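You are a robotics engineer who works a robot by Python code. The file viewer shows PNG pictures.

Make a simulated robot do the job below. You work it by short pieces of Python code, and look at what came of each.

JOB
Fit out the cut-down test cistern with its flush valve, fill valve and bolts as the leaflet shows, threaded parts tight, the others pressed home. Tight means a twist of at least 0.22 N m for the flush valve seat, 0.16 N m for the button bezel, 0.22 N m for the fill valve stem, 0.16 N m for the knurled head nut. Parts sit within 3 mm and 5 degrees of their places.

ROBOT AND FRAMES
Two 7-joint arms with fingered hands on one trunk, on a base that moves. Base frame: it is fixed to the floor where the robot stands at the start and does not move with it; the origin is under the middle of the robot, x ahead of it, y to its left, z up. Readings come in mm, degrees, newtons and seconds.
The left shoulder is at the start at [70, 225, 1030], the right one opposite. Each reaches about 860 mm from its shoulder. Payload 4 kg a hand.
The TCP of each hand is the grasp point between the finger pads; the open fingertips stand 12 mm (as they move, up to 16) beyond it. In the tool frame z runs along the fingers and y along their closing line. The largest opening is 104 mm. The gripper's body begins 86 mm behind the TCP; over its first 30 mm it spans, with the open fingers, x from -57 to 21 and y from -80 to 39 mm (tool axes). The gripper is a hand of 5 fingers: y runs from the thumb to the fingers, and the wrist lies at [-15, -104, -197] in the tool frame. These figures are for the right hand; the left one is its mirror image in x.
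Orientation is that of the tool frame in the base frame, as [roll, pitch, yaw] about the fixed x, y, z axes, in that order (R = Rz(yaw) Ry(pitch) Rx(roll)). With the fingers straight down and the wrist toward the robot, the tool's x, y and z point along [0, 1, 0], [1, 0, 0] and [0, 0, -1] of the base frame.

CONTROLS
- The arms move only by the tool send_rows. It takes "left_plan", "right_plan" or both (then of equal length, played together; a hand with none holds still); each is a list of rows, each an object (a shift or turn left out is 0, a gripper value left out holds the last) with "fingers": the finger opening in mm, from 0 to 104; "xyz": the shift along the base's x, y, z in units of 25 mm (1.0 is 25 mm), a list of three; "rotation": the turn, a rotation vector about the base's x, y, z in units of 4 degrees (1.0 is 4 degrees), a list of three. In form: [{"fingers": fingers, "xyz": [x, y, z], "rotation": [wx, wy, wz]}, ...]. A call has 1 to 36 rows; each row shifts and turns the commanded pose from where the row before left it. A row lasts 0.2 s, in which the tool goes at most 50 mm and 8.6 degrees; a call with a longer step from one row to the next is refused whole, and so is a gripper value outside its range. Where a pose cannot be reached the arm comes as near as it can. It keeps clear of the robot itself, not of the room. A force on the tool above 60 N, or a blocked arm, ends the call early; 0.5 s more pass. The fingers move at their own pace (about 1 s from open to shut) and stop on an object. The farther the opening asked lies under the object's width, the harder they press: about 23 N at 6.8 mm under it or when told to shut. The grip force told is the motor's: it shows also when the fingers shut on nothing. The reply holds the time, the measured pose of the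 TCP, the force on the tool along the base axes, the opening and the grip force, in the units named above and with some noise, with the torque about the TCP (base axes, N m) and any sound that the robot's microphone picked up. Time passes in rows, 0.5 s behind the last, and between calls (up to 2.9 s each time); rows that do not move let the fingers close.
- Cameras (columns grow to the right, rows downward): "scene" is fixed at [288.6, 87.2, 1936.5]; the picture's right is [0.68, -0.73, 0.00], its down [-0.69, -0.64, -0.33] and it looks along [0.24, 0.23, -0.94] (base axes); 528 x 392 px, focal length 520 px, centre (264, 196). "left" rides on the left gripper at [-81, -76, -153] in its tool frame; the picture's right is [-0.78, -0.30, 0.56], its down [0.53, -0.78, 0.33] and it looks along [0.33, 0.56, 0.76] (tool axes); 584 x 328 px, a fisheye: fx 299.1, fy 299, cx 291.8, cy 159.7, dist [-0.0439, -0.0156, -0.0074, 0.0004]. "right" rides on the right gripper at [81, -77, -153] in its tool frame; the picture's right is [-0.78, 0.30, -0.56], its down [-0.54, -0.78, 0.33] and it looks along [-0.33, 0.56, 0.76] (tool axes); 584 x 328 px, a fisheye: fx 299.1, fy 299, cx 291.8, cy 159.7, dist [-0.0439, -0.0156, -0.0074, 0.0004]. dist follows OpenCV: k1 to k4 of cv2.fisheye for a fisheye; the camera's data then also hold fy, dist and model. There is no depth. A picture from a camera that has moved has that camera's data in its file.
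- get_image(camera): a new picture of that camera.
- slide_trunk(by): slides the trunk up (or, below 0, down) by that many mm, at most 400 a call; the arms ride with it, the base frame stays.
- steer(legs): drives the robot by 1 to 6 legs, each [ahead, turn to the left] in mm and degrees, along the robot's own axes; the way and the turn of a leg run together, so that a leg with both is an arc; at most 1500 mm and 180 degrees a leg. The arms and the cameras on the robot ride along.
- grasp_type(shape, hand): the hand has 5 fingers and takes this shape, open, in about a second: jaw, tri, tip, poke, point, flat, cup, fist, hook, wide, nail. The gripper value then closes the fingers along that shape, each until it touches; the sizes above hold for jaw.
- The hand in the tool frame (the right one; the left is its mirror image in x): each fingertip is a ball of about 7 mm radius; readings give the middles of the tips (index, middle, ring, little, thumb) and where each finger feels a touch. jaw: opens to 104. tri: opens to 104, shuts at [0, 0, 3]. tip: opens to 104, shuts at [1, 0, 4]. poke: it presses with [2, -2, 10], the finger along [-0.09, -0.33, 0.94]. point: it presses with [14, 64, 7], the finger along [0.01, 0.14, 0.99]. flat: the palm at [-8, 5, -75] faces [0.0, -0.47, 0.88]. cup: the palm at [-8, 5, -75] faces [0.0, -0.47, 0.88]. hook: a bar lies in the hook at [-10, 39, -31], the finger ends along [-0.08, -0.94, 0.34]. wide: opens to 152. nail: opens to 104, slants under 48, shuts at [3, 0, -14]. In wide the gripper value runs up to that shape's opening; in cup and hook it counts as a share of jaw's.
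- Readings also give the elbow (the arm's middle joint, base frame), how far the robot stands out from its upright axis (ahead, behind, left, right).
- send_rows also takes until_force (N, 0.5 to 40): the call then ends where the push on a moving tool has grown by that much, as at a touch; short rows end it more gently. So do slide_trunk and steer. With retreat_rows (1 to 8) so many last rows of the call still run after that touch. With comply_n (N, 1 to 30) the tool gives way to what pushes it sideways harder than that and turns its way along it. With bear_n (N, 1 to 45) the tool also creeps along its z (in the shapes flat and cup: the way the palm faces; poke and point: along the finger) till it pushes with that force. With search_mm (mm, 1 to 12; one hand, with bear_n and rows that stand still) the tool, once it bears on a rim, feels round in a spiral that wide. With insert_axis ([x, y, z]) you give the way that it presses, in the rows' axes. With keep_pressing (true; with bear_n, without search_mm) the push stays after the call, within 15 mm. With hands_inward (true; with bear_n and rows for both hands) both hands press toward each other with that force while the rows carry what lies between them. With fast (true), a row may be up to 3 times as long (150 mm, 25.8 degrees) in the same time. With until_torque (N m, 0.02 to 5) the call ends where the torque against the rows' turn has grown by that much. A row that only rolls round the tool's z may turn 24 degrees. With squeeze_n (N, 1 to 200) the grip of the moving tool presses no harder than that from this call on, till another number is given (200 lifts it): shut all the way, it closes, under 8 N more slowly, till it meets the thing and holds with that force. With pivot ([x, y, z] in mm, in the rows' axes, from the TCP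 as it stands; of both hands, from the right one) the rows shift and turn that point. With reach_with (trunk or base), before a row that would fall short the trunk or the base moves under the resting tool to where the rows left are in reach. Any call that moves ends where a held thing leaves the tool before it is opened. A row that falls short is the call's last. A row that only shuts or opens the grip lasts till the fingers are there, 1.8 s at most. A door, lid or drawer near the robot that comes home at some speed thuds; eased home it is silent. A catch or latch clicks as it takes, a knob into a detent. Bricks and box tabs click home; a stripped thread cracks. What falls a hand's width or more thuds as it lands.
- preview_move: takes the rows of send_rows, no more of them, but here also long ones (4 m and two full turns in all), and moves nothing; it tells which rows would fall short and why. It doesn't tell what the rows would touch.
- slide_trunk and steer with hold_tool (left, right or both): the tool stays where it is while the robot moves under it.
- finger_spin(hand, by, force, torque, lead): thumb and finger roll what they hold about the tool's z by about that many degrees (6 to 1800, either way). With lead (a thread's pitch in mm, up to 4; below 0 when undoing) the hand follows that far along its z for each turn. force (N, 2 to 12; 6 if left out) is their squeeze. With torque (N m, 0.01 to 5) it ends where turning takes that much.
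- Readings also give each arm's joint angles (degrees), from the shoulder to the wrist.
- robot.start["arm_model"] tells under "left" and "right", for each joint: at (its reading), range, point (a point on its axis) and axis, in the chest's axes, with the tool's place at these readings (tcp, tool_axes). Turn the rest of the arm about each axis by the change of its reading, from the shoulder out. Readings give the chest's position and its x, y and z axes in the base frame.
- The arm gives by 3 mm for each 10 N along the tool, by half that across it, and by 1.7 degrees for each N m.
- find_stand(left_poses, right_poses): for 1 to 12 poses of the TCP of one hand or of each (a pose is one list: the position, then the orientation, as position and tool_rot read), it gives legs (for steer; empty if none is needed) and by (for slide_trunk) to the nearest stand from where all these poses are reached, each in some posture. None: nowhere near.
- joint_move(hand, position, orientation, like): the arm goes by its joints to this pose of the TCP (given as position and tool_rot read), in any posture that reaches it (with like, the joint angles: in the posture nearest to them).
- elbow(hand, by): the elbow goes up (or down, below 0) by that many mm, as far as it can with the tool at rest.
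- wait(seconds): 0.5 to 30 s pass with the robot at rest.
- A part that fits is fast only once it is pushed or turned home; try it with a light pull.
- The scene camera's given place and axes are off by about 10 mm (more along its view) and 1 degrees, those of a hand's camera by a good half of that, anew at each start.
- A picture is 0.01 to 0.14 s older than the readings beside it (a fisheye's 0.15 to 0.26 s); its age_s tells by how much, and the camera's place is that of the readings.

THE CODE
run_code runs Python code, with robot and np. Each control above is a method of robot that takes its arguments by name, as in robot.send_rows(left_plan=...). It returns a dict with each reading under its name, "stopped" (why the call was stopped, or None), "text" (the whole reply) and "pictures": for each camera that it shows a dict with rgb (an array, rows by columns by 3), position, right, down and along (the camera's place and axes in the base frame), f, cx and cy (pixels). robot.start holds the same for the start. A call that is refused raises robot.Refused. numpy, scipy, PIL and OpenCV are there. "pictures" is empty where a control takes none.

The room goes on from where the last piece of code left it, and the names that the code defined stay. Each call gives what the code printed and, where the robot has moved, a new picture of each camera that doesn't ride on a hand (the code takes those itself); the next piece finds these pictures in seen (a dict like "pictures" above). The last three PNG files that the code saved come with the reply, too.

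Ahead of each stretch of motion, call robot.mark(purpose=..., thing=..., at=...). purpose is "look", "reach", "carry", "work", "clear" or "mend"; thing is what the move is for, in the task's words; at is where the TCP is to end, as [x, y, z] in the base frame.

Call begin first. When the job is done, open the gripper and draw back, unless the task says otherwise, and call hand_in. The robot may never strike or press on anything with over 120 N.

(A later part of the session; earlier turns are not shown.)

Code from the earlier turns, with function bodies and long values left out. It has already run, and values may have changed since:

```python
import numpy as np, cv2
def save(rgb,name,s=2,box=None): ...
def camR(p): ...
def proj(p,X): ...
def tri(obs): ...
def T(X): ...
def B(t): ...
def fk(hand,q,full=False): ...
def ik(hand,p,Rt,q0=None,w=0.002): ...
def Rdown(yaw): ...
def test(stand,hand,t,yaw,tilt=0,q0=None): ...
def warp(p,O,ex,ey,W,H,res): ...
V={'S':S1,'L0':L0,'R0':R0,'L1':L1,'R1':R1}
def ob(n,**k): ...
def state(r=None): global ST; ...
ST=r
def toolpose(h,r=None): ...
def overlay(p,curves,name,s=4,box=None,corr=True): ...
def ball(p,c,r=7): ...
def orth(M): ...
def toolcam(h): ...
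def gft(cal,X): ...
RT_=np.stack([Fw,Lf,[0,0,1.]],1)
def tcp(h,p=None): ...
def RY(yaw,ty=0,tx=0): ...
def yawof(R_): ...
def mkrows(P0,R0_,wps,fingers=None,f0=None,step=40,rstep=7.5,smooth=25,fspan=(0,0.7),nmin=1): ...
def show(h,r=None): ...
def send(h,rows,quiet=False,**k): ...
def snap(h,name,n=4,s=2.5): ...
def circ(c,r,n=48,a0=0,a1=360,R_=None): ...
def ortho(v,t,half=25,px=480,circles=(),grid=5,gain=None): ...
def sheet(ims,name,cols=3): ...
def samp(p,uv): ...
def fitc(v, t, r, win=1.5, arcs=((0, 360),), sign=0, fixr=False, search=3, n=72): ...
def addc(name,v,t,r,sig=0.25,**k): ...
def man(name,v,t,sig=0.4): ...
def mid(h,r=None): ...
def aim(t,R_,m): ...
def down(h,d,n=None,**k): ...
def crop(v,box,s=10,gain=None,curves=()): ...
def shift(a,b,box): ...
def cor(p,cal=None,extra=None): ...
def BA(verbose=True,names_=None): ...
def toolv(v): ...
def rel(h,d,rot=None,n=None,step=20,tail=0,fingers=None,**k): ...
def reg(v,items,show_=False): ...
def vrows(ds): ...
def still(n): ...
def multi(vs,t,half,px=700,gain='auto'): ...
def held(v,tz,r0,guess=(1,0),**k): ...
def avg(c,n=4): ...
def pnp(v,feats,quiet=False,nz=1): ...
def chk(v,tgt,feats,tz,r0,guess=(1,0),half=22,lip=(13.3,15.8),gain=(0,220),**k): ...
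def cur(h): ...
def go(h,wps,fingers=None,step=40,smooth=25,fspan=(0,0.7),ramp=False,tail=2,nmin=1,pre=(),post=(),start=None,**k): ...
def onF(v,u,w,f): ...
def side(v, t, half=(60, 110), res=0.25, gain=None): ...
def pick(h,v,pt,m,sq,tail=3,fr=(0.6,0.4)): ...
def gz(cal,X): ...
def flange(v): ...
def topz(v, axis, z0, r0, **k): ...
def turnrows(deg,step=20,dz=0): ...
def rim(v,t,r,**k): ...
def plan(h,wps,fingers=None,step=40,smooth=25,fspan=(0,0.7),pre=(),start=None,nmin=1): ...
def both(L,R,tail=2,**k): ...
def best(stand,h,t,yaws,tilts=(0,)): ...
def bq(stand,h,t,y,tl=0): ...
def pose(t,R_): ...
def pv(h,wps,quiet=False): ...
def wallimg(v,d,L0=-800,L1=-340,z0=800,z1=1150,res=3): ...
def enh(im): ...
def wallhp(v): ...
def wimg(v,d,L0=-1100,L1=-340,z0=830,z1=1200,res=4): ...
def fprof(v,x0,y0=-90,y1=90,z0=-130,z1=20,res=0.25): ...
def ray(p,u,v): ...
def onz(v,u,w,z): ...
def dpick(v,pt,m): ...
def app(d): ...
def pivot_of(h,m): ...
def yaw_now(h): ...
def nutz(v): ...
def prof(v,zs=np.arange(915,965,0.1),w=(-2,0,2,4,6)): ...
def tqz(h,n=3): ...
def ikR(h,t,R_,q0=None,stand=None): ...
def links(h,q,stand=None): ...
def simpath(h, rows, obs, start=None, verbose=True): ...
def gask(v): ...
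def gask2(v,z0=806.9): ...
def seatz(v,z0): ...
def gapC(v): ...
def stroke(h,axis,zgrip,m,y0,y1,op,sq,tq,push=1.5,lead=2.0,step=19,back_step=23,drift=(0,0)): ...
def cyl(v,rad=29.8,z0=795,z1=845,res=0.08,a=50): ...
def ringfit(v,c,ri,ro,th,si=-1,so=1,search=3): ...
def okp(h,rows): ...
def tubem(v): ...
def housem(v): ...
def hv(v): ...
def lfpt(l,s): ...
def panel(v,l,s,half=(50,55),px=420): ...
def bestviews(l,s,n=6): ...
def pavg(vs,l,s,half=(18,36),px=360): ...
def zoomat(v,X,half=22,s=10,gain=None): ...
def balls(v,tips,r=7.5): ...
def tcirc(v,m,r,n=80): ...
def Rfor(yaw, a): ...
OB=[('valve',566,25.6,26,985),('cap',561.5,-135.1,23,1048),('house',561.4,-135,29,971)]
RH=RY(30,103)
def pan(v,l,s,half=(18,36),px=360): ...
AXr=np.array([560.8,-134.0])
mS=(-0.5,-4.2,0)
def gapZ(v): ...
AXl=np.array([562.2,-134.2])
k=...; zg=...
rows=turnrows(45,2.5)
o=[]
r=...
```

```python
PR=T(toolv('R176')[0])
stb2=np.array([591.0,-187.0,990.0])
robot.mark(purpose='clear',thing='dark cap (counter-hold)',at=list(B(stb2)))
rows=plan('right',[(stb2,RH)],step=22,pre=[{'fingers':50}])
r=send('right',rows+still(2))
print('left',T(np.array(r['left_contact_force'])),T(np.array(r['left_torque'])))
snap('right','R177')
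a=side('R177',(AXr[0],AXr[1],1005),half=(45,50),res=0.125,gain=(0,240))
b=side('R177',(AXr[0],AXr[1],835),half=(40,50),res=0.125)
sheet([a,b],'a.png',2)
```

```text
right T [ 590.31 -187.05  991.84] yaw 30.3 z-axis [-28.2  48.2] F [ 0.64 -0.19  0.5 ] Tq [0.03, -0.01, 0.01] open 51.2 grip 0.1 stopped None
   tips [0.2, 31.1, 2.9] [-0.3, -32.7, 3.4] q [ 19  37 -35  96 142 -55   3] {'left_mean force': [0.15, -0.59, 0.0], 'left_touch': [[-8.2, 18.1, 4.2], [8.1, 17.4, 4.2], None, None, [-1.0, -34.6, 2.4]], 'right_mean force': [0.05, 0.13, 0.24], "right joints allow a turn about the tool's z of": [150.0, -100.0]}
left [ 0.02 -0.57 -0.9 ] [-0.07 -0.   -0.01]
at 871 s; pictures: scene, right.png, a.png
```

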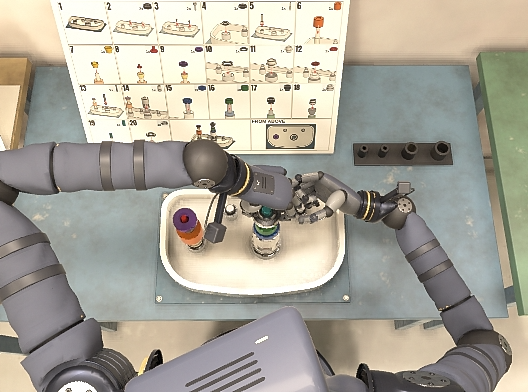

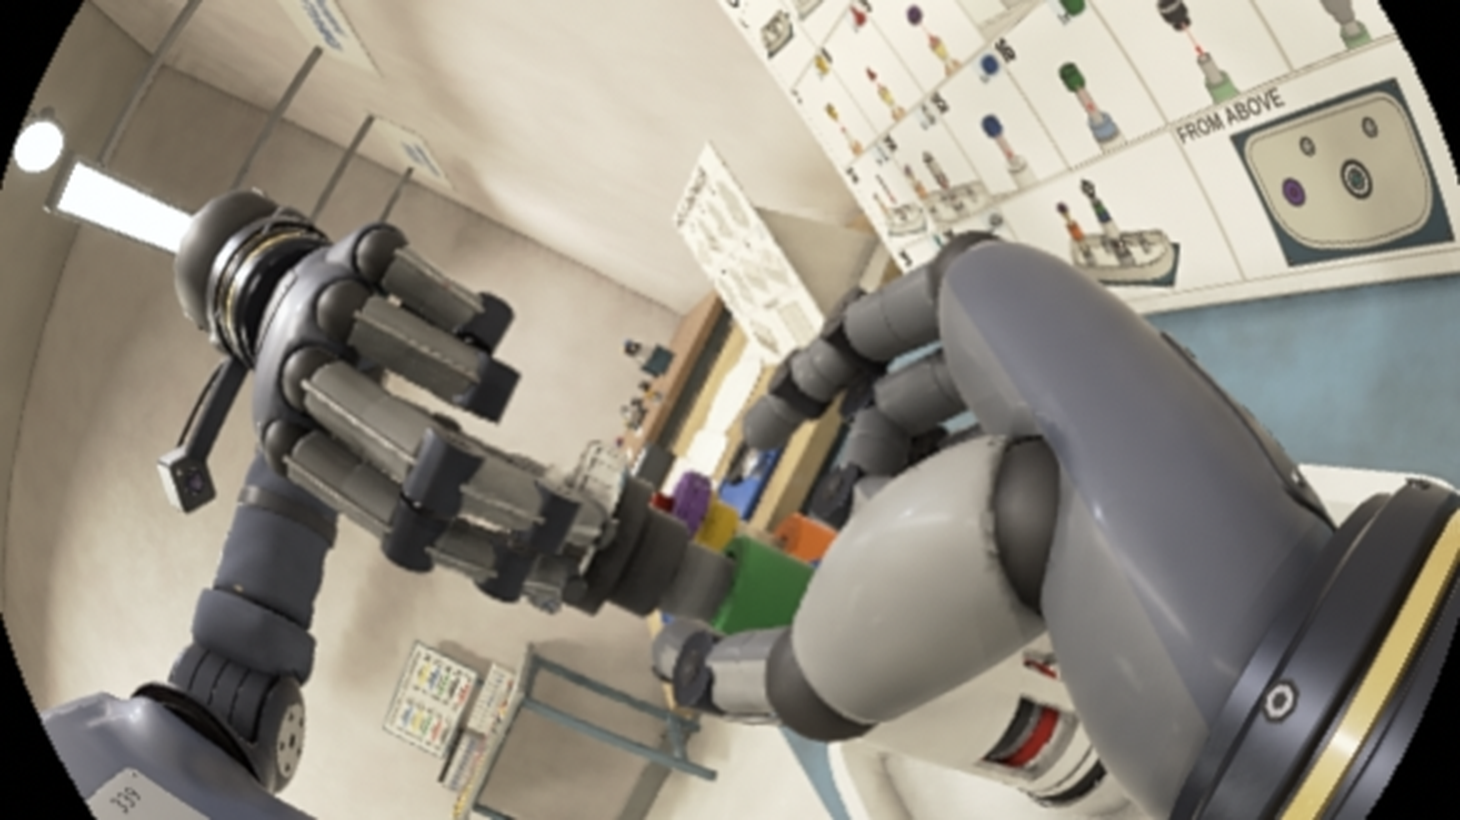

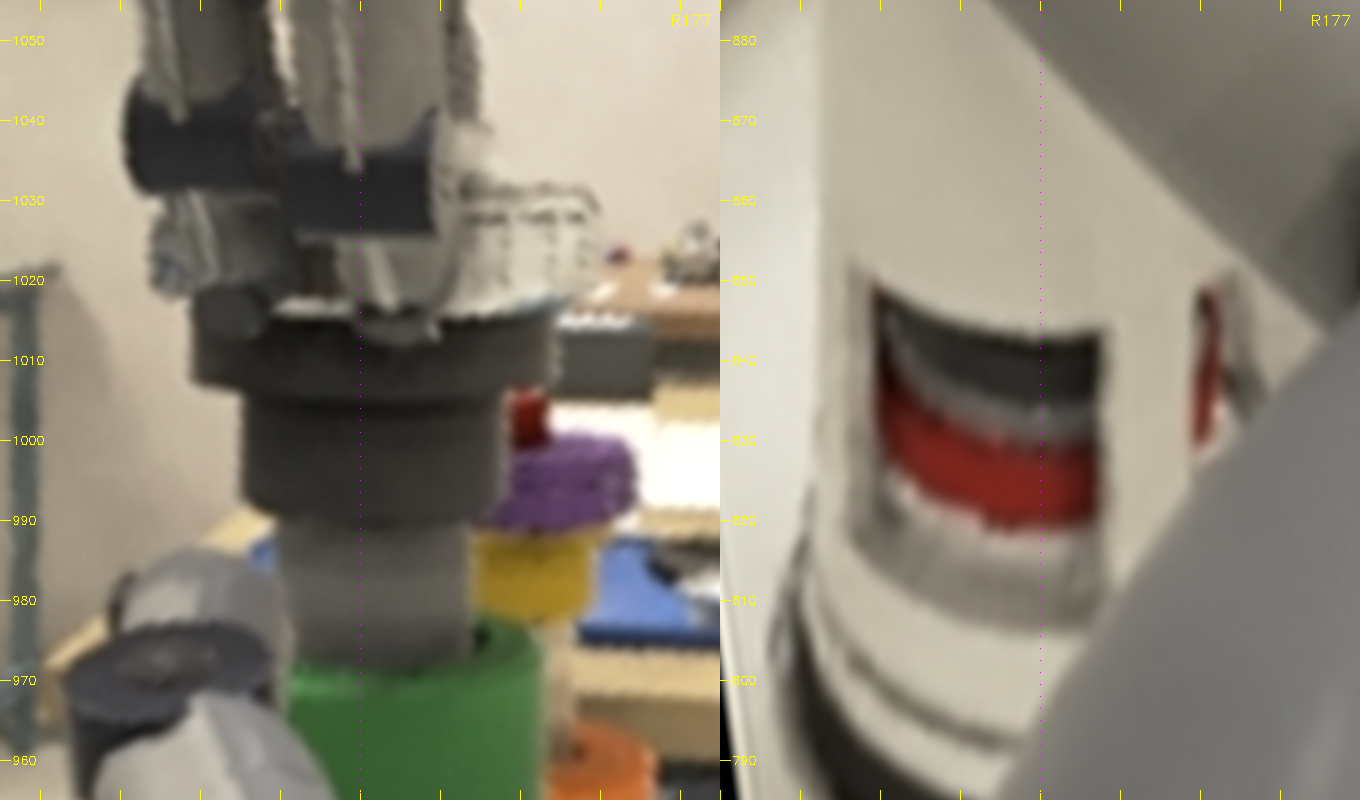

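```python
robot.mark(purpose='work',thing='dark cap (light pull check)',at=list(B(T(toolv('L87')[0])+[0,0,5])))
r=send('left',vrows([[0,0,1.7]]*3)+still(3),until_force=6)
snap('right','R178',s=0)
sheet([side(k_,(AXr[0],AXr[1],835),half=(40,35),res=0.125) for k_ in ('R177','R178')]+[side(k_,(AXr[0],AXr[1],1000),half=(40,35),res=0.125,gain=(0,200)) for k_ in ('R177','R178')],'a.png',2)
```

```text
left T [ 561.19 -139.94 1033.41] yaw -90.5 z-axis [-0.   0.2] F [-0.12 -0.71 -1.2 ] Tq [-0.06, 0.01, 0.01] open 40.2 grip 20.9 stopped None
   tips [-8.7, 22.2, 4.2] [-0.9, -39.2, 3.5] q [105  36 -99 120 104 -47  -7] {'left_mean force': [0.09, -0.03, -1.18], 'left_touch': [[-7.1, 17.4, 3.7], [8.9, 18.2, 5.7], None, None, [-0.3, -36.2, 3.2]], 'right_mean force': [-0.38, 0.26, 0.02], "left joints allow a turn about the tool's z of": [180.0, -180.0]}
at 872 s; pictures: scene, a.png
```

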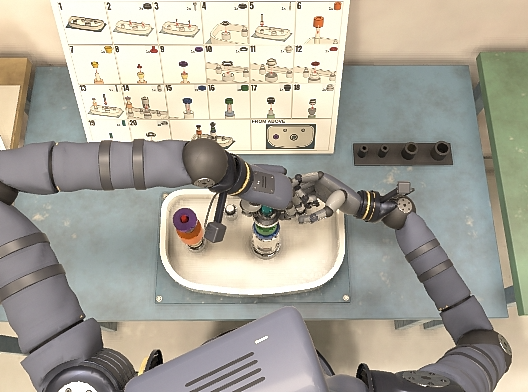

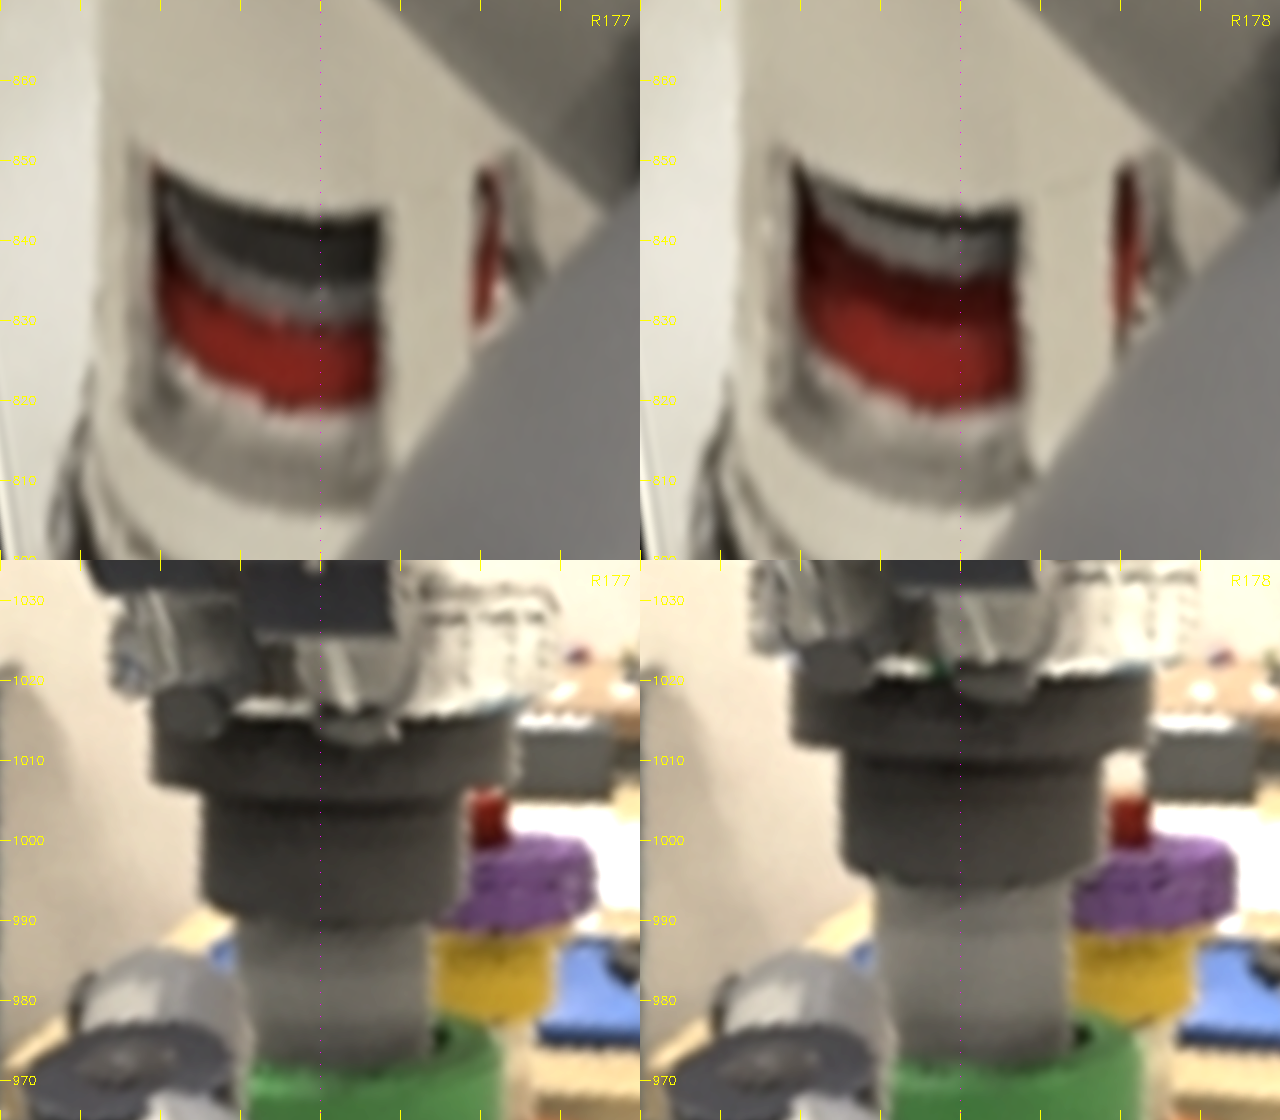

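```python
robot.mark(purpose='work',thing='overflow tube (set back on its seal)',at=list(B(T(toolv('L87')[0]))))
r=send('left',vrows([[0,0,-2],[0,0,-2]])+still(5),bear_n=5,insert_axis=[0,0,-1])
print(r.get('heard'))
snap('right','R179',s=0); snap('left','L88',s=0)
sheet([side(k_,(AXr[0],AXr[1],825),half=(45,50),res=0.1875) for k_ in ('R161','R165','R179')],'a.png',3)
sheet([side(k_,(AXr[0],AXr[1],985),half=(45,50),res=0.1875,gain=(0,220)) for k_ in ('R161','R165','R179')],'b.png',3)
```

```text
left T [ 561.44 -142.42 1028.99] yaw -90.4 z-axis [0.1 0.2] F [0.11 1.13 4.5 ] Tq [0.04, 0.0, 0.04] open 40.0 grip 20.8 stopped None
   tips [-8.4, 21.6, 4.5] [0.4, -38.5, 3.3] q [ 105   36 -100  120  103  -47   -6] {'left_mean force': [-0.3, -0.54, 6.07], 'left_touch': [[-6.7, 17.0, 4.2], [9.6, 18.5, 4.0], None, None, [0.2, -34.8, 2.3]], 'right_mean force': [-0.05, -0.04, -0.08], "left joints allow a turn about the tool's z of": [180.0, -180.0]}
None
at 874 s; pictures: scene, a.png, b.png
```

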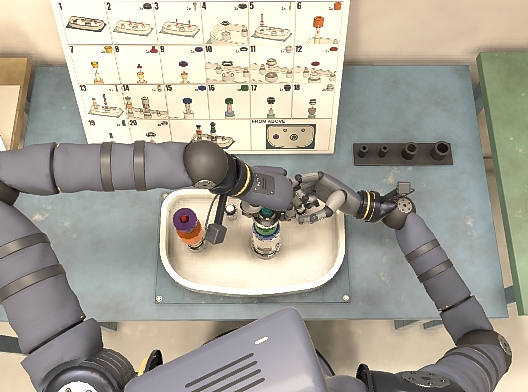

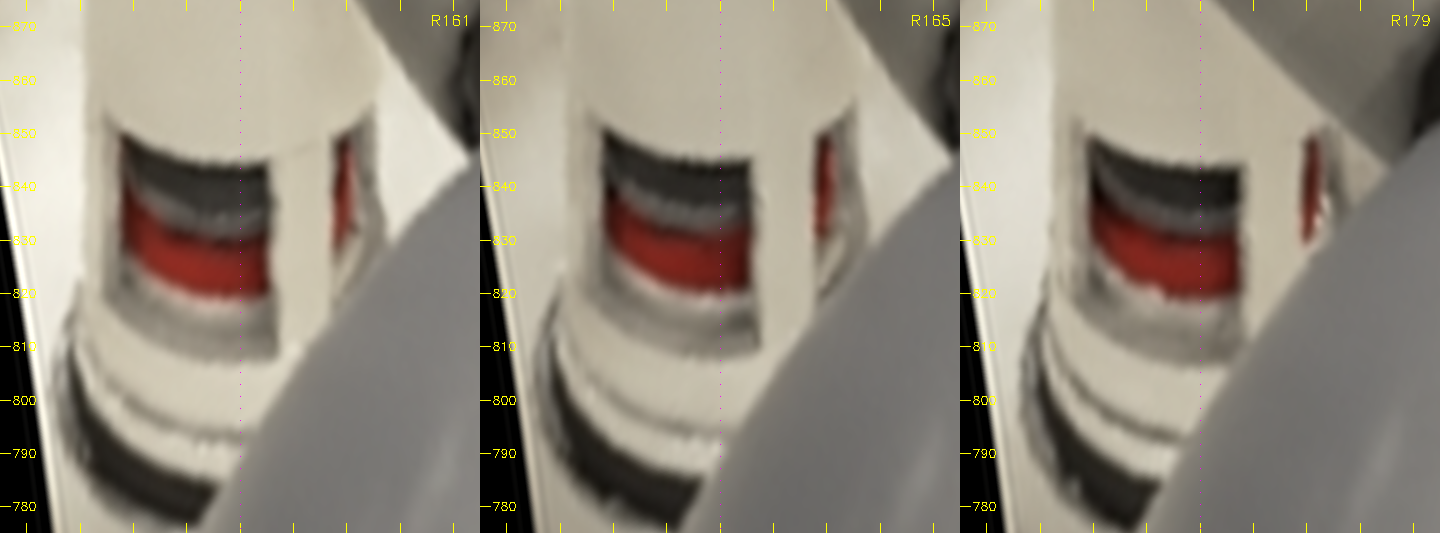

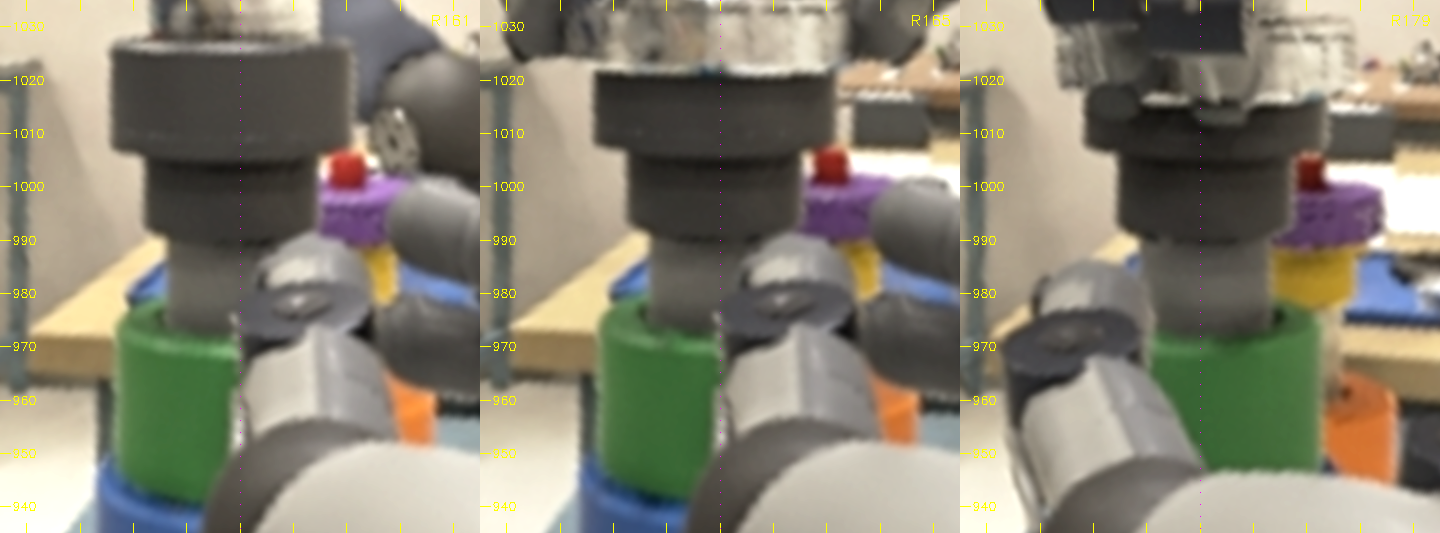

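```python
r=state(robot.grasp_type(shape='tri',hand='right'))
PL=T(toolv('L88')[0])
restL=np.array([660,90,1075.])
rowsL=plan('left',[(PL+[0,0,45],RY(-90)),((610,-80,1090),RY(-90)),(restL,RY(-95))],step=36,smooth=25,pre=vrows([[0,0,2.5]])+[{'fingers':68}],start=(B(PL),RY(-90.4)))
simpath('left',rowsL,OB)
RH2=RY(30,75); z2=(RT_.T@RH2)[:,2]
AXh=np.array([561.2,-134.6])
hold2=aim((AXh[0],AXh[1],898),RH2,(0,-1.5,4.5)); stb3=hold2-np.array([z2[0],z2[1],0])*46
rowsR=still(2)+plan('right',[(stb3,RH2)],step=25,fingers=76,fspan=(0.5,1))
print(hold2,stb3,len(rowsL),len(rowsR))
if okp('left',rowsL) and okp('right',rowsR+vrows([(hold2-stb3)/2]*2)):
    robot.mark(purpose='reach',thing='valve housing (pull check after a pop); the left hand draws back',at=list(B(hold2)))
    r=both(rowsL,rowsR)
    snap('right','R180'); snap('left','L89'); print(ST['right_fingertips'])
```

```text
{('cap', 'body'): 41, ('cap', 'little'): 36, ('cap', 'palm'): 28, ('cap', 'thenar'): 29, ('ik', 'err'): 0}
[ 564.67 -137.61  899.16] [ 586.89 -176.09  899.16] 12 7
left ok end mid tips [ 661.79  100.19 1070.5 ]
right ok end mid tips [ 562.81 -136.19  897.75]
left T [ 660.13   91.69 1073.74] yaw -95.1 z-axis [0.2 0.1] F [-0.23  0.49  1.  ] Tq [-0.04, 0.01, -0.01] open 68.4 grip 0.1 stopped None
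   tips [-8.6, 41.1, 3.5] [-0.8, -42.5, 3.0] q [102  63 -92  99 127 -76 -56] {'left_mean force': [-0.14, 0.08, 0.06], 'right_mean force': [-0.21, 0.09, -0.23], "left joints allow a turn about the tool's z of": [130.0, -220.0], "right joints allow a turn about the tool's z of": [180.0, -100.0]}
right T [ 587.12 -175.98  898.09] yaw 30.5 z-axis [-28.1  47.8] F [-0.3   0.56 -1.2 ] Tq [0.02, -0.01, -0.01] open 74.1 grip 0.1 stopped None
   tips [8.9, 45.8, 3.5] [0.5, -45.7, 3.1] q [ 25  41 -45  97 122 -50  -2] {'left_mean force': [-0.14, 0.08, 0.06], 'right_mean force': [-0.21, 0.09, -0.23], "left joints allow a turn about the tool's z of": [130.0, -220.0], "right joints allow a turn about the tool's z of": [180.0, -100.0]}
[[8.9, 45.8, 3.5], [-9.4, 44.7, 3.5], [-24.6, -6.9, -55.4], [-36.0, -8.8, -61.8], [0.5, -45.7, 3.1]]
at 879 s; pictures: scene, right.png, left.png
```

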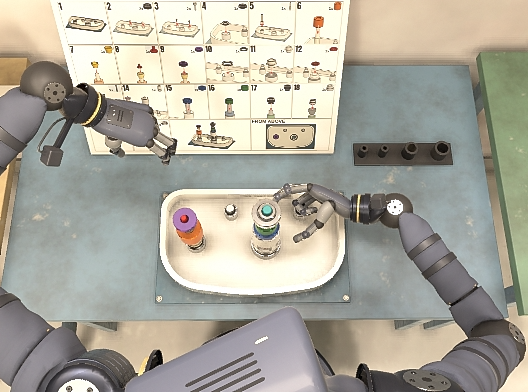

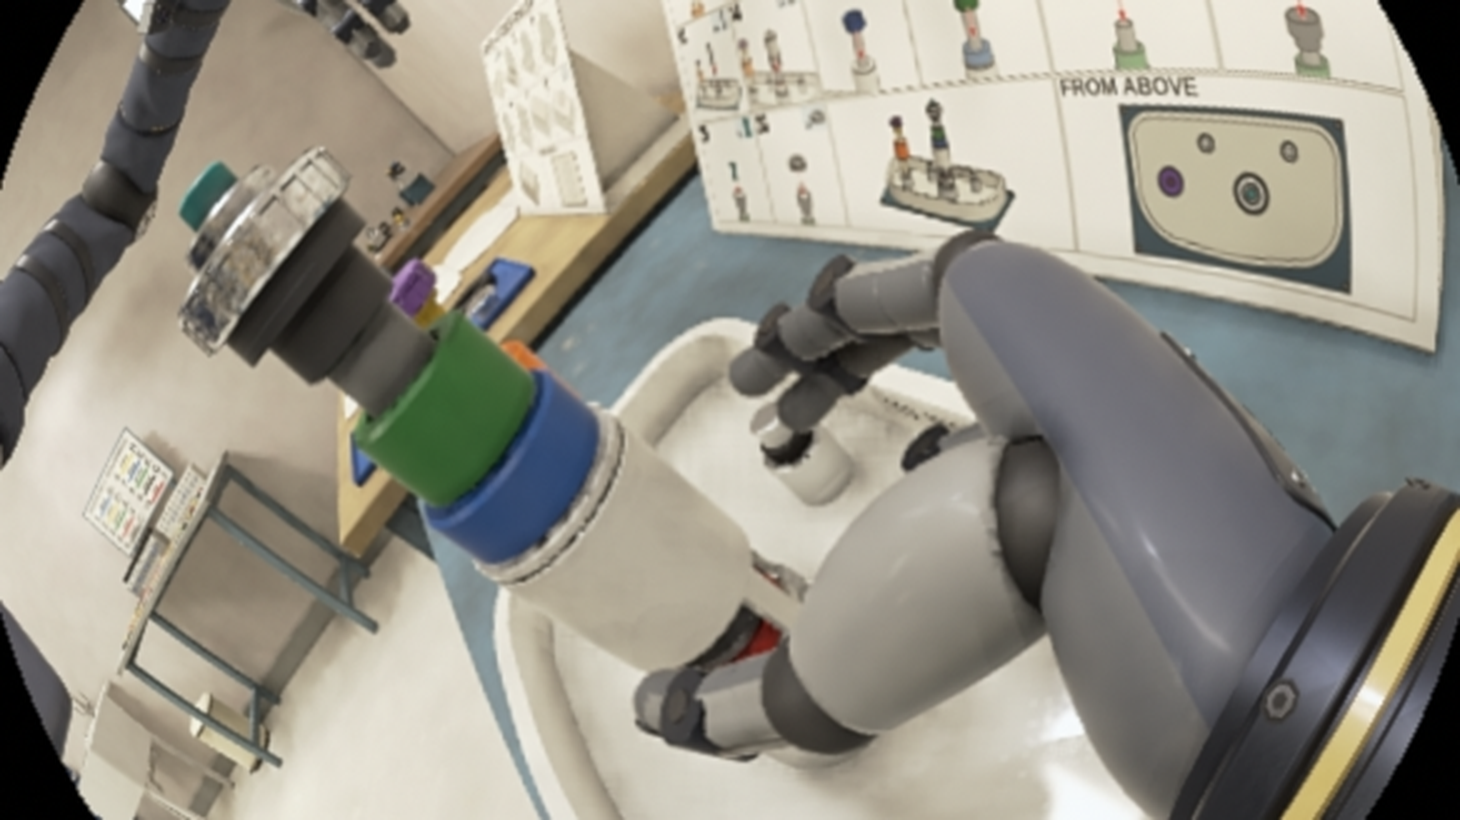

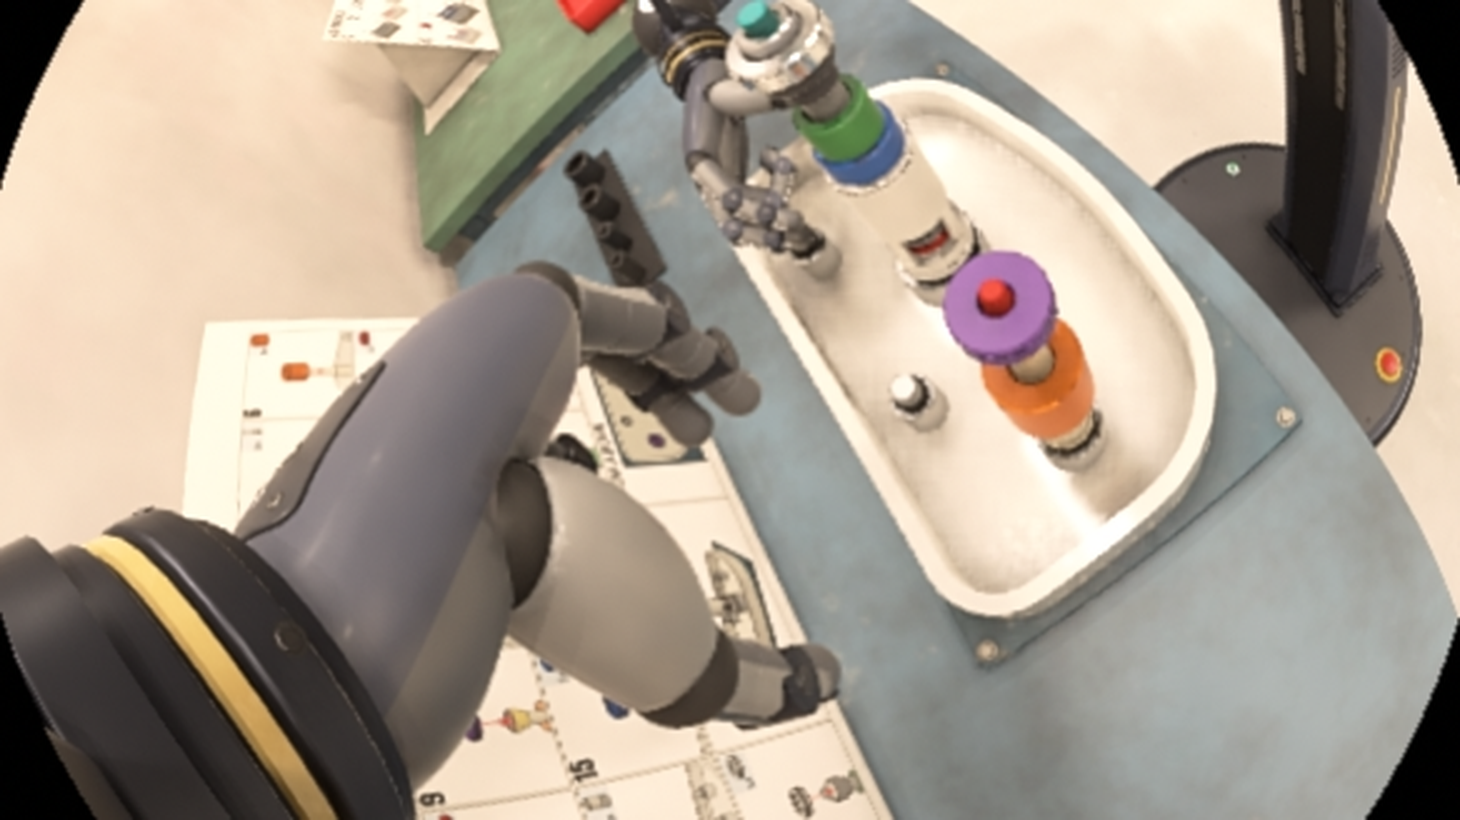

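```python
a=side('R180',(AXh[0],AXh[1],955),half=(50,105),res=0.2)
b=side('L89',(AXh[0],AXh[1],915),half=(50,140),res=0.2*140/105)
sheet([a,cv2.resize(b,(b.shape[1],a.shape[0]))],'a.png',2)
o=T(cor(V['R180'])['position']); d=AXh-o[:2]; d/=np.linalg.norm(d); print(o,'right',np.array([d[1],-d[0]]))
```

```text
[ 581.72 -319.62 1009.91] right [0.99 0.11]
at 879 s; pictures: a.png
```

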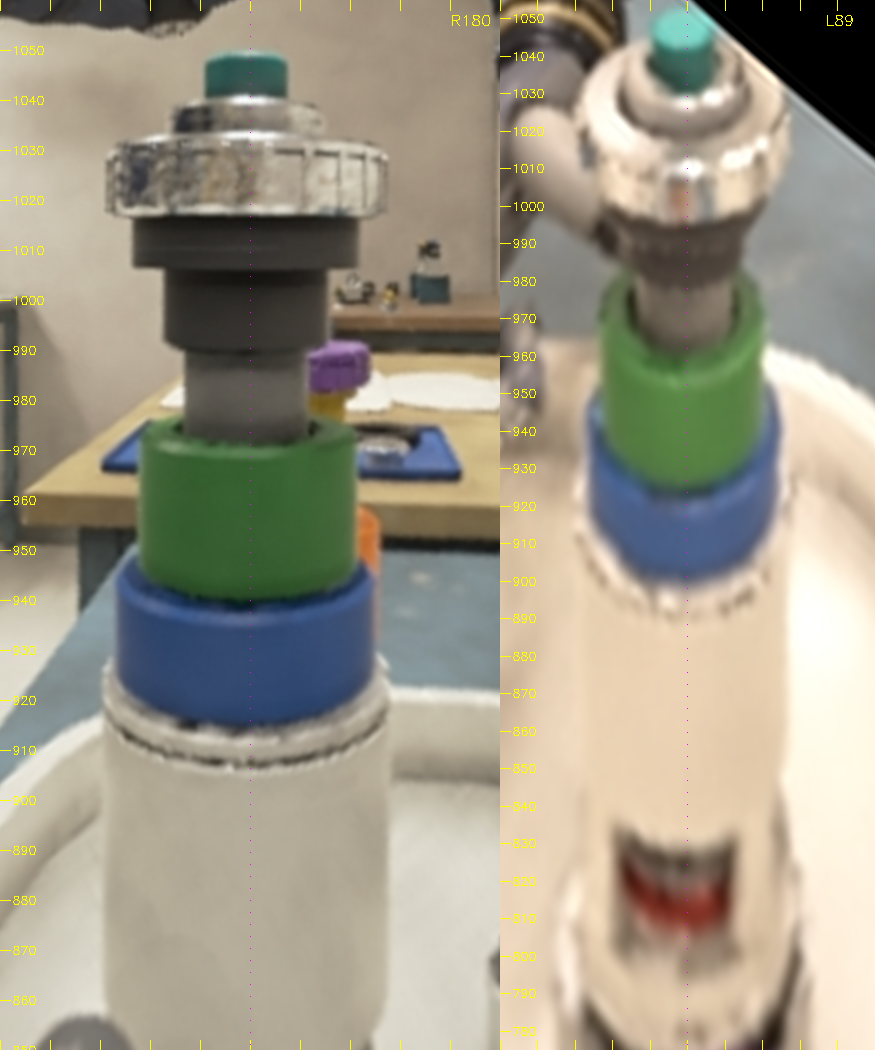

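```python
PR,Rr=toolv('R180')
hold2=aim((AXh[0]-0.5,AXh[1],898),Rr,(0,-1.0,4.5)); d=hold2-T(PR); print(d)
robot.mark(purpose='reach',thing='valve housing (pull check after a pop)',at=list(B(hold2)))
r=send('right',vrows([d*0.3,d*0.3,d*0.25,d*0.15])+still(2),until_force=2.5)
if not r['stopped']:
    r=send('right',[{'fingers':0}]+still(4),squeeze_n=10)
    print(ST['right_fingertips'])
    snap('right','R181'); snap('left','L90',s=0)
```

```text
[-23.35  38.14   1.06]
right T [ 563.52 -137.99  900.22] yaw 30.4 z-axis [-28.   47.8] F [-0.6  -1.36 -0.5 ] Tq [0.01, 0.01, 0.01] open 74.1 grip 0.0 stopped None
   tips [8.9, 45.8, 3.5] [0.5, -45.7, 3.1] q [ 24  40 -48 103 117 -43   3] {'left_mean force': [-0.19, -0.3, 0.28], 'right_mean force': [-0.3, 0.27, 0.02], "right joints allow a turn about the tool's z of": [190.0, -150.0]}
right T [ 563.72 -138.    900.21] yaw 30.3 z-axis [-28.   47.8] F [ 0.4   0.86 -0.2 ] Tq [-0.05, -0.04, 0.0] open 50.6 grip 10.7 stopped None
   tips [7.2, 31.5, 4.6] [0.1, -34.5, 4.0] q [ 24  40 -48 102 117 -43   3] {'left_mean force': [-0.04, -0.13, 0.2], 'right_mean force': [0.07, 0.23, 0.26], 'right_touch': [[8.6, 27.1, 4.5], [-9.2, 27.0, 4.2], None, None, [-0.3, -27.9, 1.7]], "right joints allow a turn about the tool's z of": [190.0, -150.0]}
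[[7.2, 31.5, 4.6], [-9.0, 31.8, 3.7], [-25.3, -7.0, -63.3], [-36.5, -7.6, -68.5], [0.1, -34.5, 4.0]]
at 883 s; pictures: scene, right.png
```

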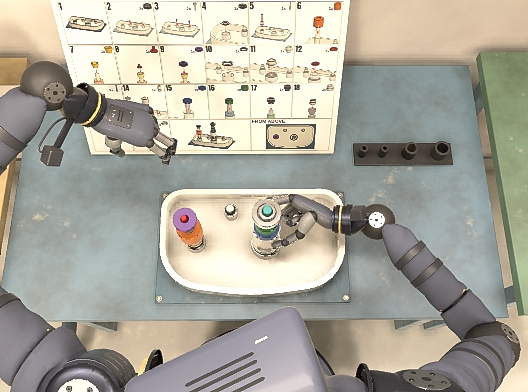

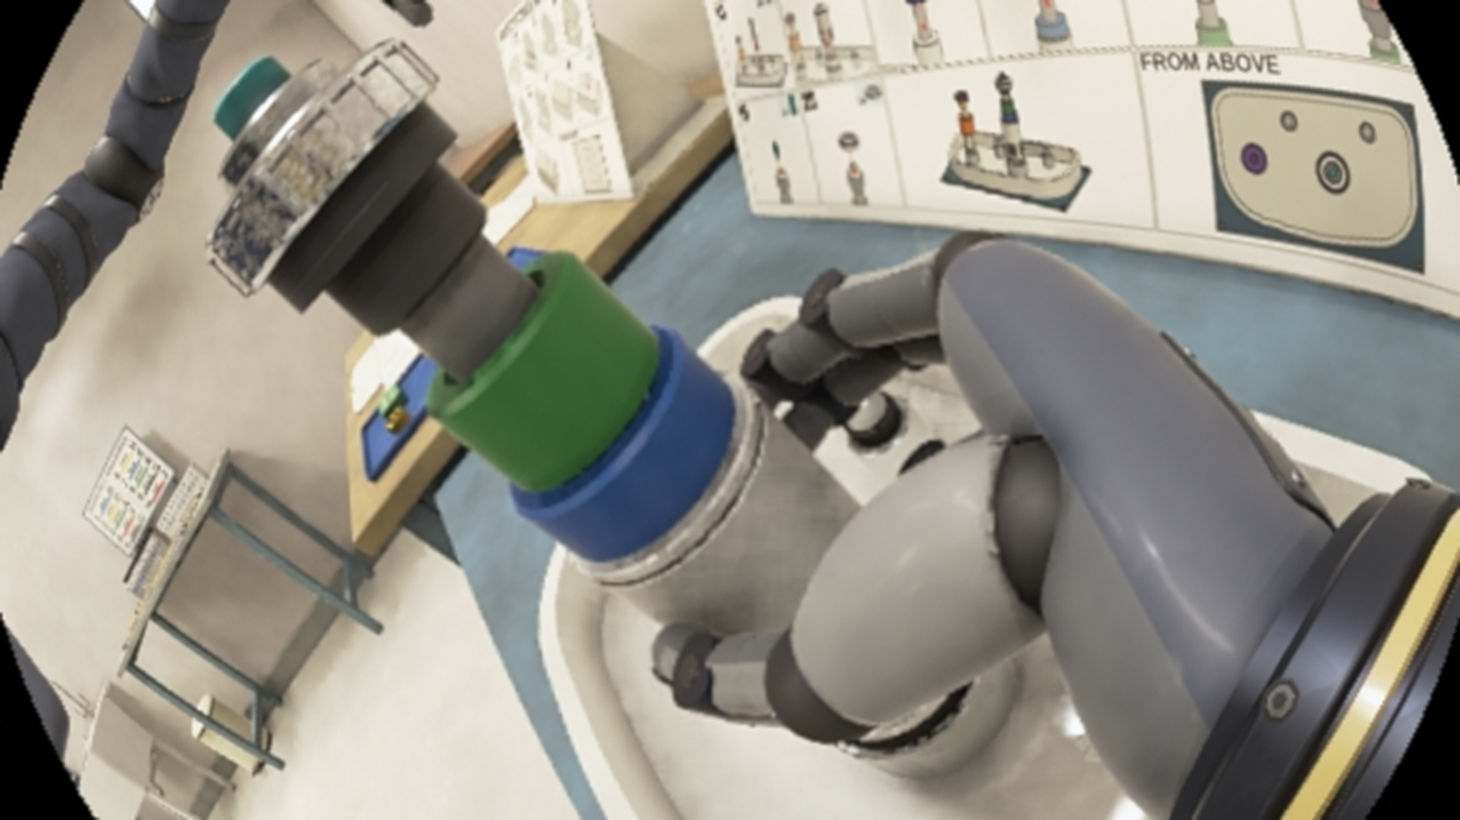

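```python
robot.mark(purpose='work',thing='valve housing (light pull check)',at=list(B(T(toolv('R181')[0])+[0,0,4])))
r=send('right',vrows([[0,0,0.8]]*6)+still(3),until_force=3.5)
print(r.get('heard'),ST['right_fingertips'])
snap('right','R182',s=0); snap('left','L91',s=0)
sheet([side(k_,(AXh[0],AXh[1],965),half=(40,50),res=0.2) for k_ in ('R181','R182')]+[side(k_,(AXh[0],AXh[1],820),half=(40,50),res=0.2) for k_ in ('L90','L91')],'a.png',4)
```

```text
right T [ 564.7  -136.75  904.42] yaw 30.4 z-axis [-28.   47.8] F [ 0.73 -0.69 -1.1 ] Tq [-0.01, -0.01, -0.02] open 50.7 grip 10.3 stopped None
   tips [7.2, 31.5, 4.6] [0.1, -34.5, 4.0] q [ 24  40 -48 103 117 -43   4] {'left_mean force': [0.11, -0.13, 0.04], 'right_mean force': [0.2, 0.32, -1.16], 'right_touch': [[8.3, 27.1, 3.8], [-9.0, 27.2, 3.8], None, None, [0.2, -27.5, 1.6]], "right joints allow a turn about the tool's z of": [190.0, -150.0]}
None [[7.2, 31.5, 4.6], [-9.0, 31.8, 3.7], [-24.5, -5.1, -64.7], [-37.5, -5.5, -70.6], [0.1, -34.5, 4.0]]
at 885 s; pictures: scene, a.png
```

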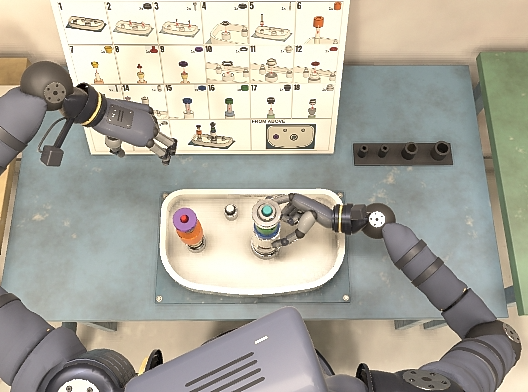

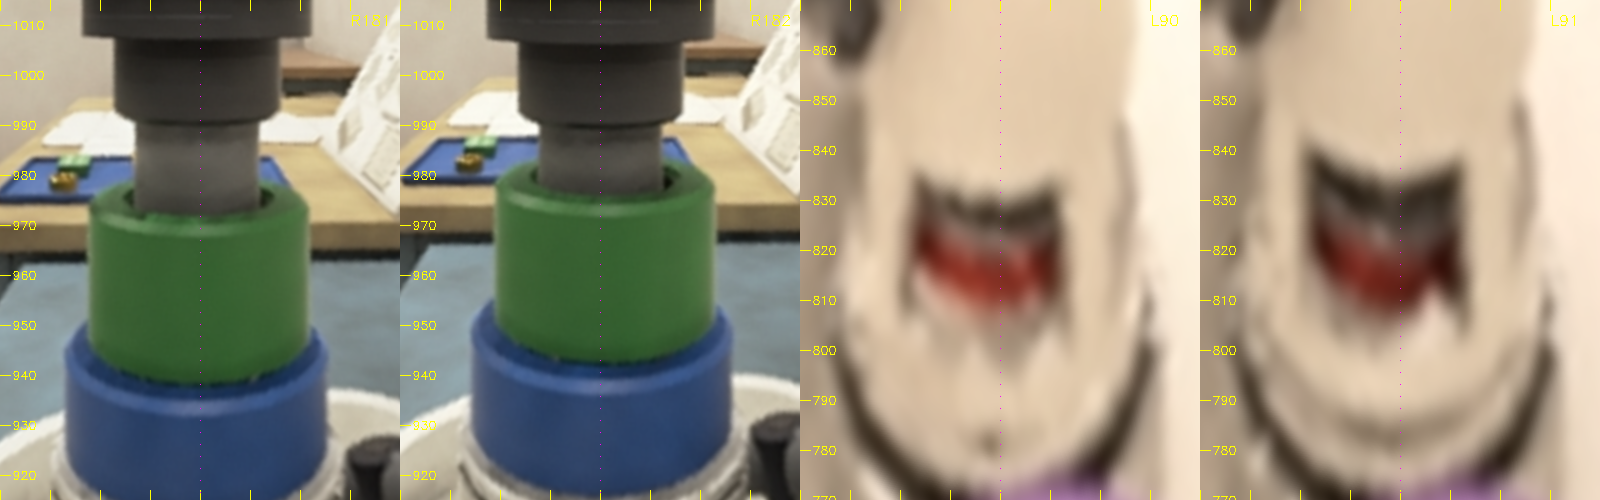

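```python
robot.mark(purpose='mend',thing='valve housing (snap popped)',at=list(B(T(toolv('R181')[0]))))
r=send('right',vrows([[0,0,3.5]]*3)+still(2),until_force=3)
snap('right','R183',s=0); snap('left','L92',s=0)
if not r['stopped']:
    r=send('right',vrows([[0,0,-2]]*5+[[0,0,-1.3]]*8)+still(2),until_force=6)
    print(r.get('heard'),ST['right_fingertips'])
snap('right','R184',s=0); snap('left','L93',s=0)
sheet([side(k_,(AXh[0],AXh[1],965),half=(40,50),res=0.2) for k_ in ('R183','R184')]+[side(k_,(AXh[0],AXh[1],820),half=(40,50),res=0.2) for k_ in ('L92','L93')],'a.png',4)
```

```text
right T [ 563.16 -138.21  914.81] yaw 30.4 z-axis [-28.   47.8] F [-0.86  0.4  -0.6 ] Tq [0.01, 0.0, -0.04] open 50.7 grip 10.3 stopped None
   tips [7.2, 31.5, 4.6] [0.1, -34.5, 4.0] q [ 25  41 -48 105 116 -43   6] {'left_mean force': [0.35, 0.04, 0.02], 'right_mean force': [-0.11, -0.2, -1.12], 'right_touch': [[8.2, 25.9, 3.7], [-8.9, 26.9, 4.3], None, None, [0.3, -27.9, 2.0]], "right joints allow a turn about the tool's z of": [190.0, -150.0]}
right T [ 564.69 -137.82  898.67] yaw 30.4 z-axis [-28.   47.9] F [-0.16  0.7   2.  ] Tq [-0.01, 0.01, 0.02] open 50.2 grip 9.9 stopped stopped in row 14 (right hand): the force on the tool changed by as much as was asked; the commanded pose now lies on the row's line, as far along as the tool got
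   tips [9.2, 32.1, 4.6] [1.6, -33.1, 2.8] q [ 23  39 -48 102 117 -44   2] {'right_touch': [[9.7, 27.4, 4.3], [-8.5, 27.5, 4.0], None, None, [0.5, -27.9, 1.8]], "right joints allow a turn about the tool's z of": [190.0, -150.0], 'heard': 'snap', 'stopped in row 14 (right hand)': "the force on the tool changed by as much as was asked; the commanded pose now lies on the row's line, as far along as the tool got"}
snap [[9.2, 32.1, 4.6], [-9.0, 31.8, 3.7], [-24.9, -4.6, -65.9], [-37.1, -5.7, -70.2], [1.6, -33.1, 2.8]]
at 890 s; pictures: scene, a.png
```

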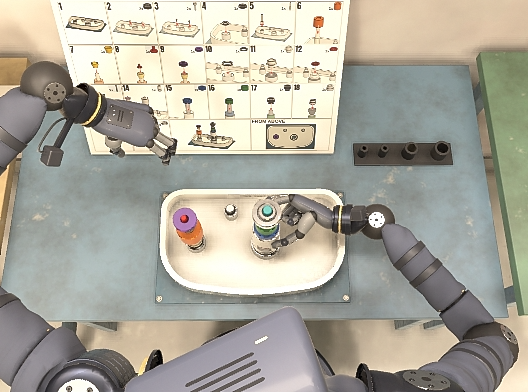

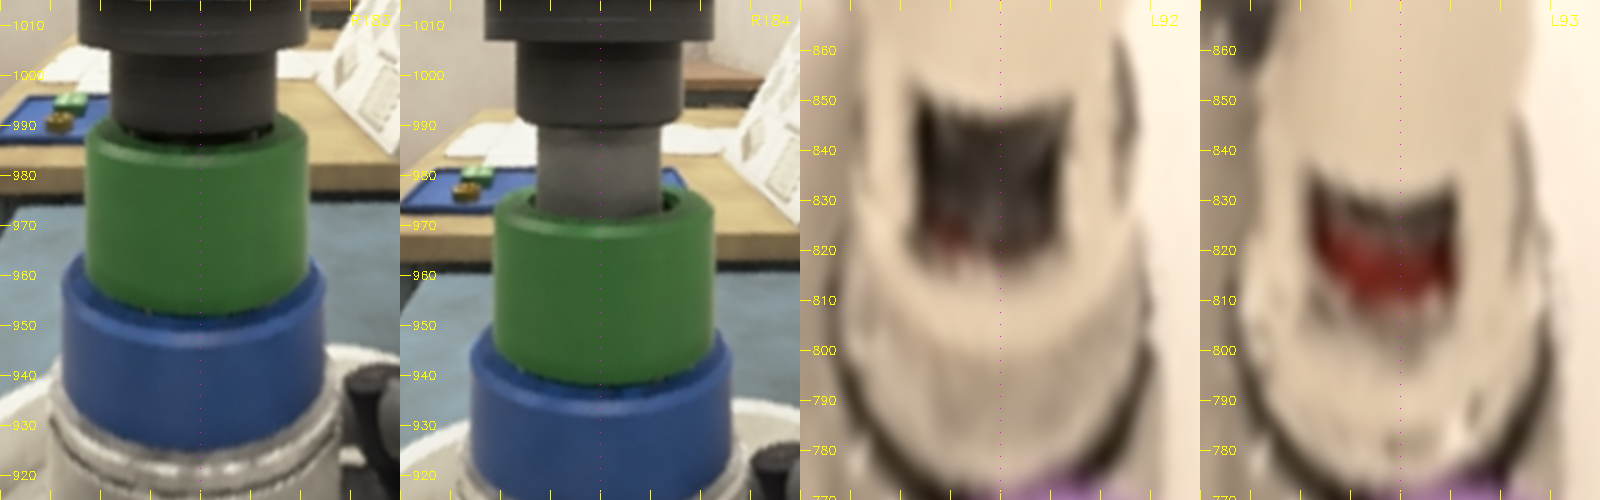

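```python
robot.mark(purpose='work',thing='valve housing (light pull check)',at=list(B(T(toolv('R184')[0])+[0,0,2])))
r=send('right',vrows([[0,0,0.6]]*8)+still(3),until_force=5)
print(r.get('heard'),ST['right_fingertips'])
snap('right','R185',s=0); snap('left','L94',s=0)
sheet([side(k_,(AXh[0],AXh[1],965),half=(40,50),res=0.2) for k_ in ('R184','R185')]+[side(k_,(AXh[0],AXh[1],820),half=(40,50),res=0.2) for k_ in ('L93','L94')],'a.png',4)
```

```text
right T [ 564.4  -137.62  900.86] yaw 30.3 z-axis [-27.9  47.9] F [-1.45  1.09 -2.4 ] Tq [-0.02, 0.03, -0.03] open 49.6 grip 10.0 stopped stopped in row 9 (right hand): the force on the tool changed by as much as was asked; the commanded pose now lies on the row's line, as far along as the tool got
   tips [9.2, 32.1, 4.6] [-0.8, -33.9, 3.3] q [ 24  39 -48 102 117 -44   3] {'right_touch': [[8.8, 27.1, 5.4], [-9.5, 27.7, 4.2], None, None, [-1.1, -29.6, 1.5]], "right joints allow a turn about the tool's z of": [190.0, -150.0], 'stopped in row 9 (right hand)': "the force on the tool changed by as much as was asked; the commanded pose now lies on the row's line, as far along as the tool got"}
None [[9.2, 32.1, 4.6], [-10.2, 31.6, 4.2], [-24.9, -4.6, -65.9], [-37.1, -5.7, -70.2], [-0.8, -33.9, 3.3]]
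at 892 s; pictures: scene, a.png
```

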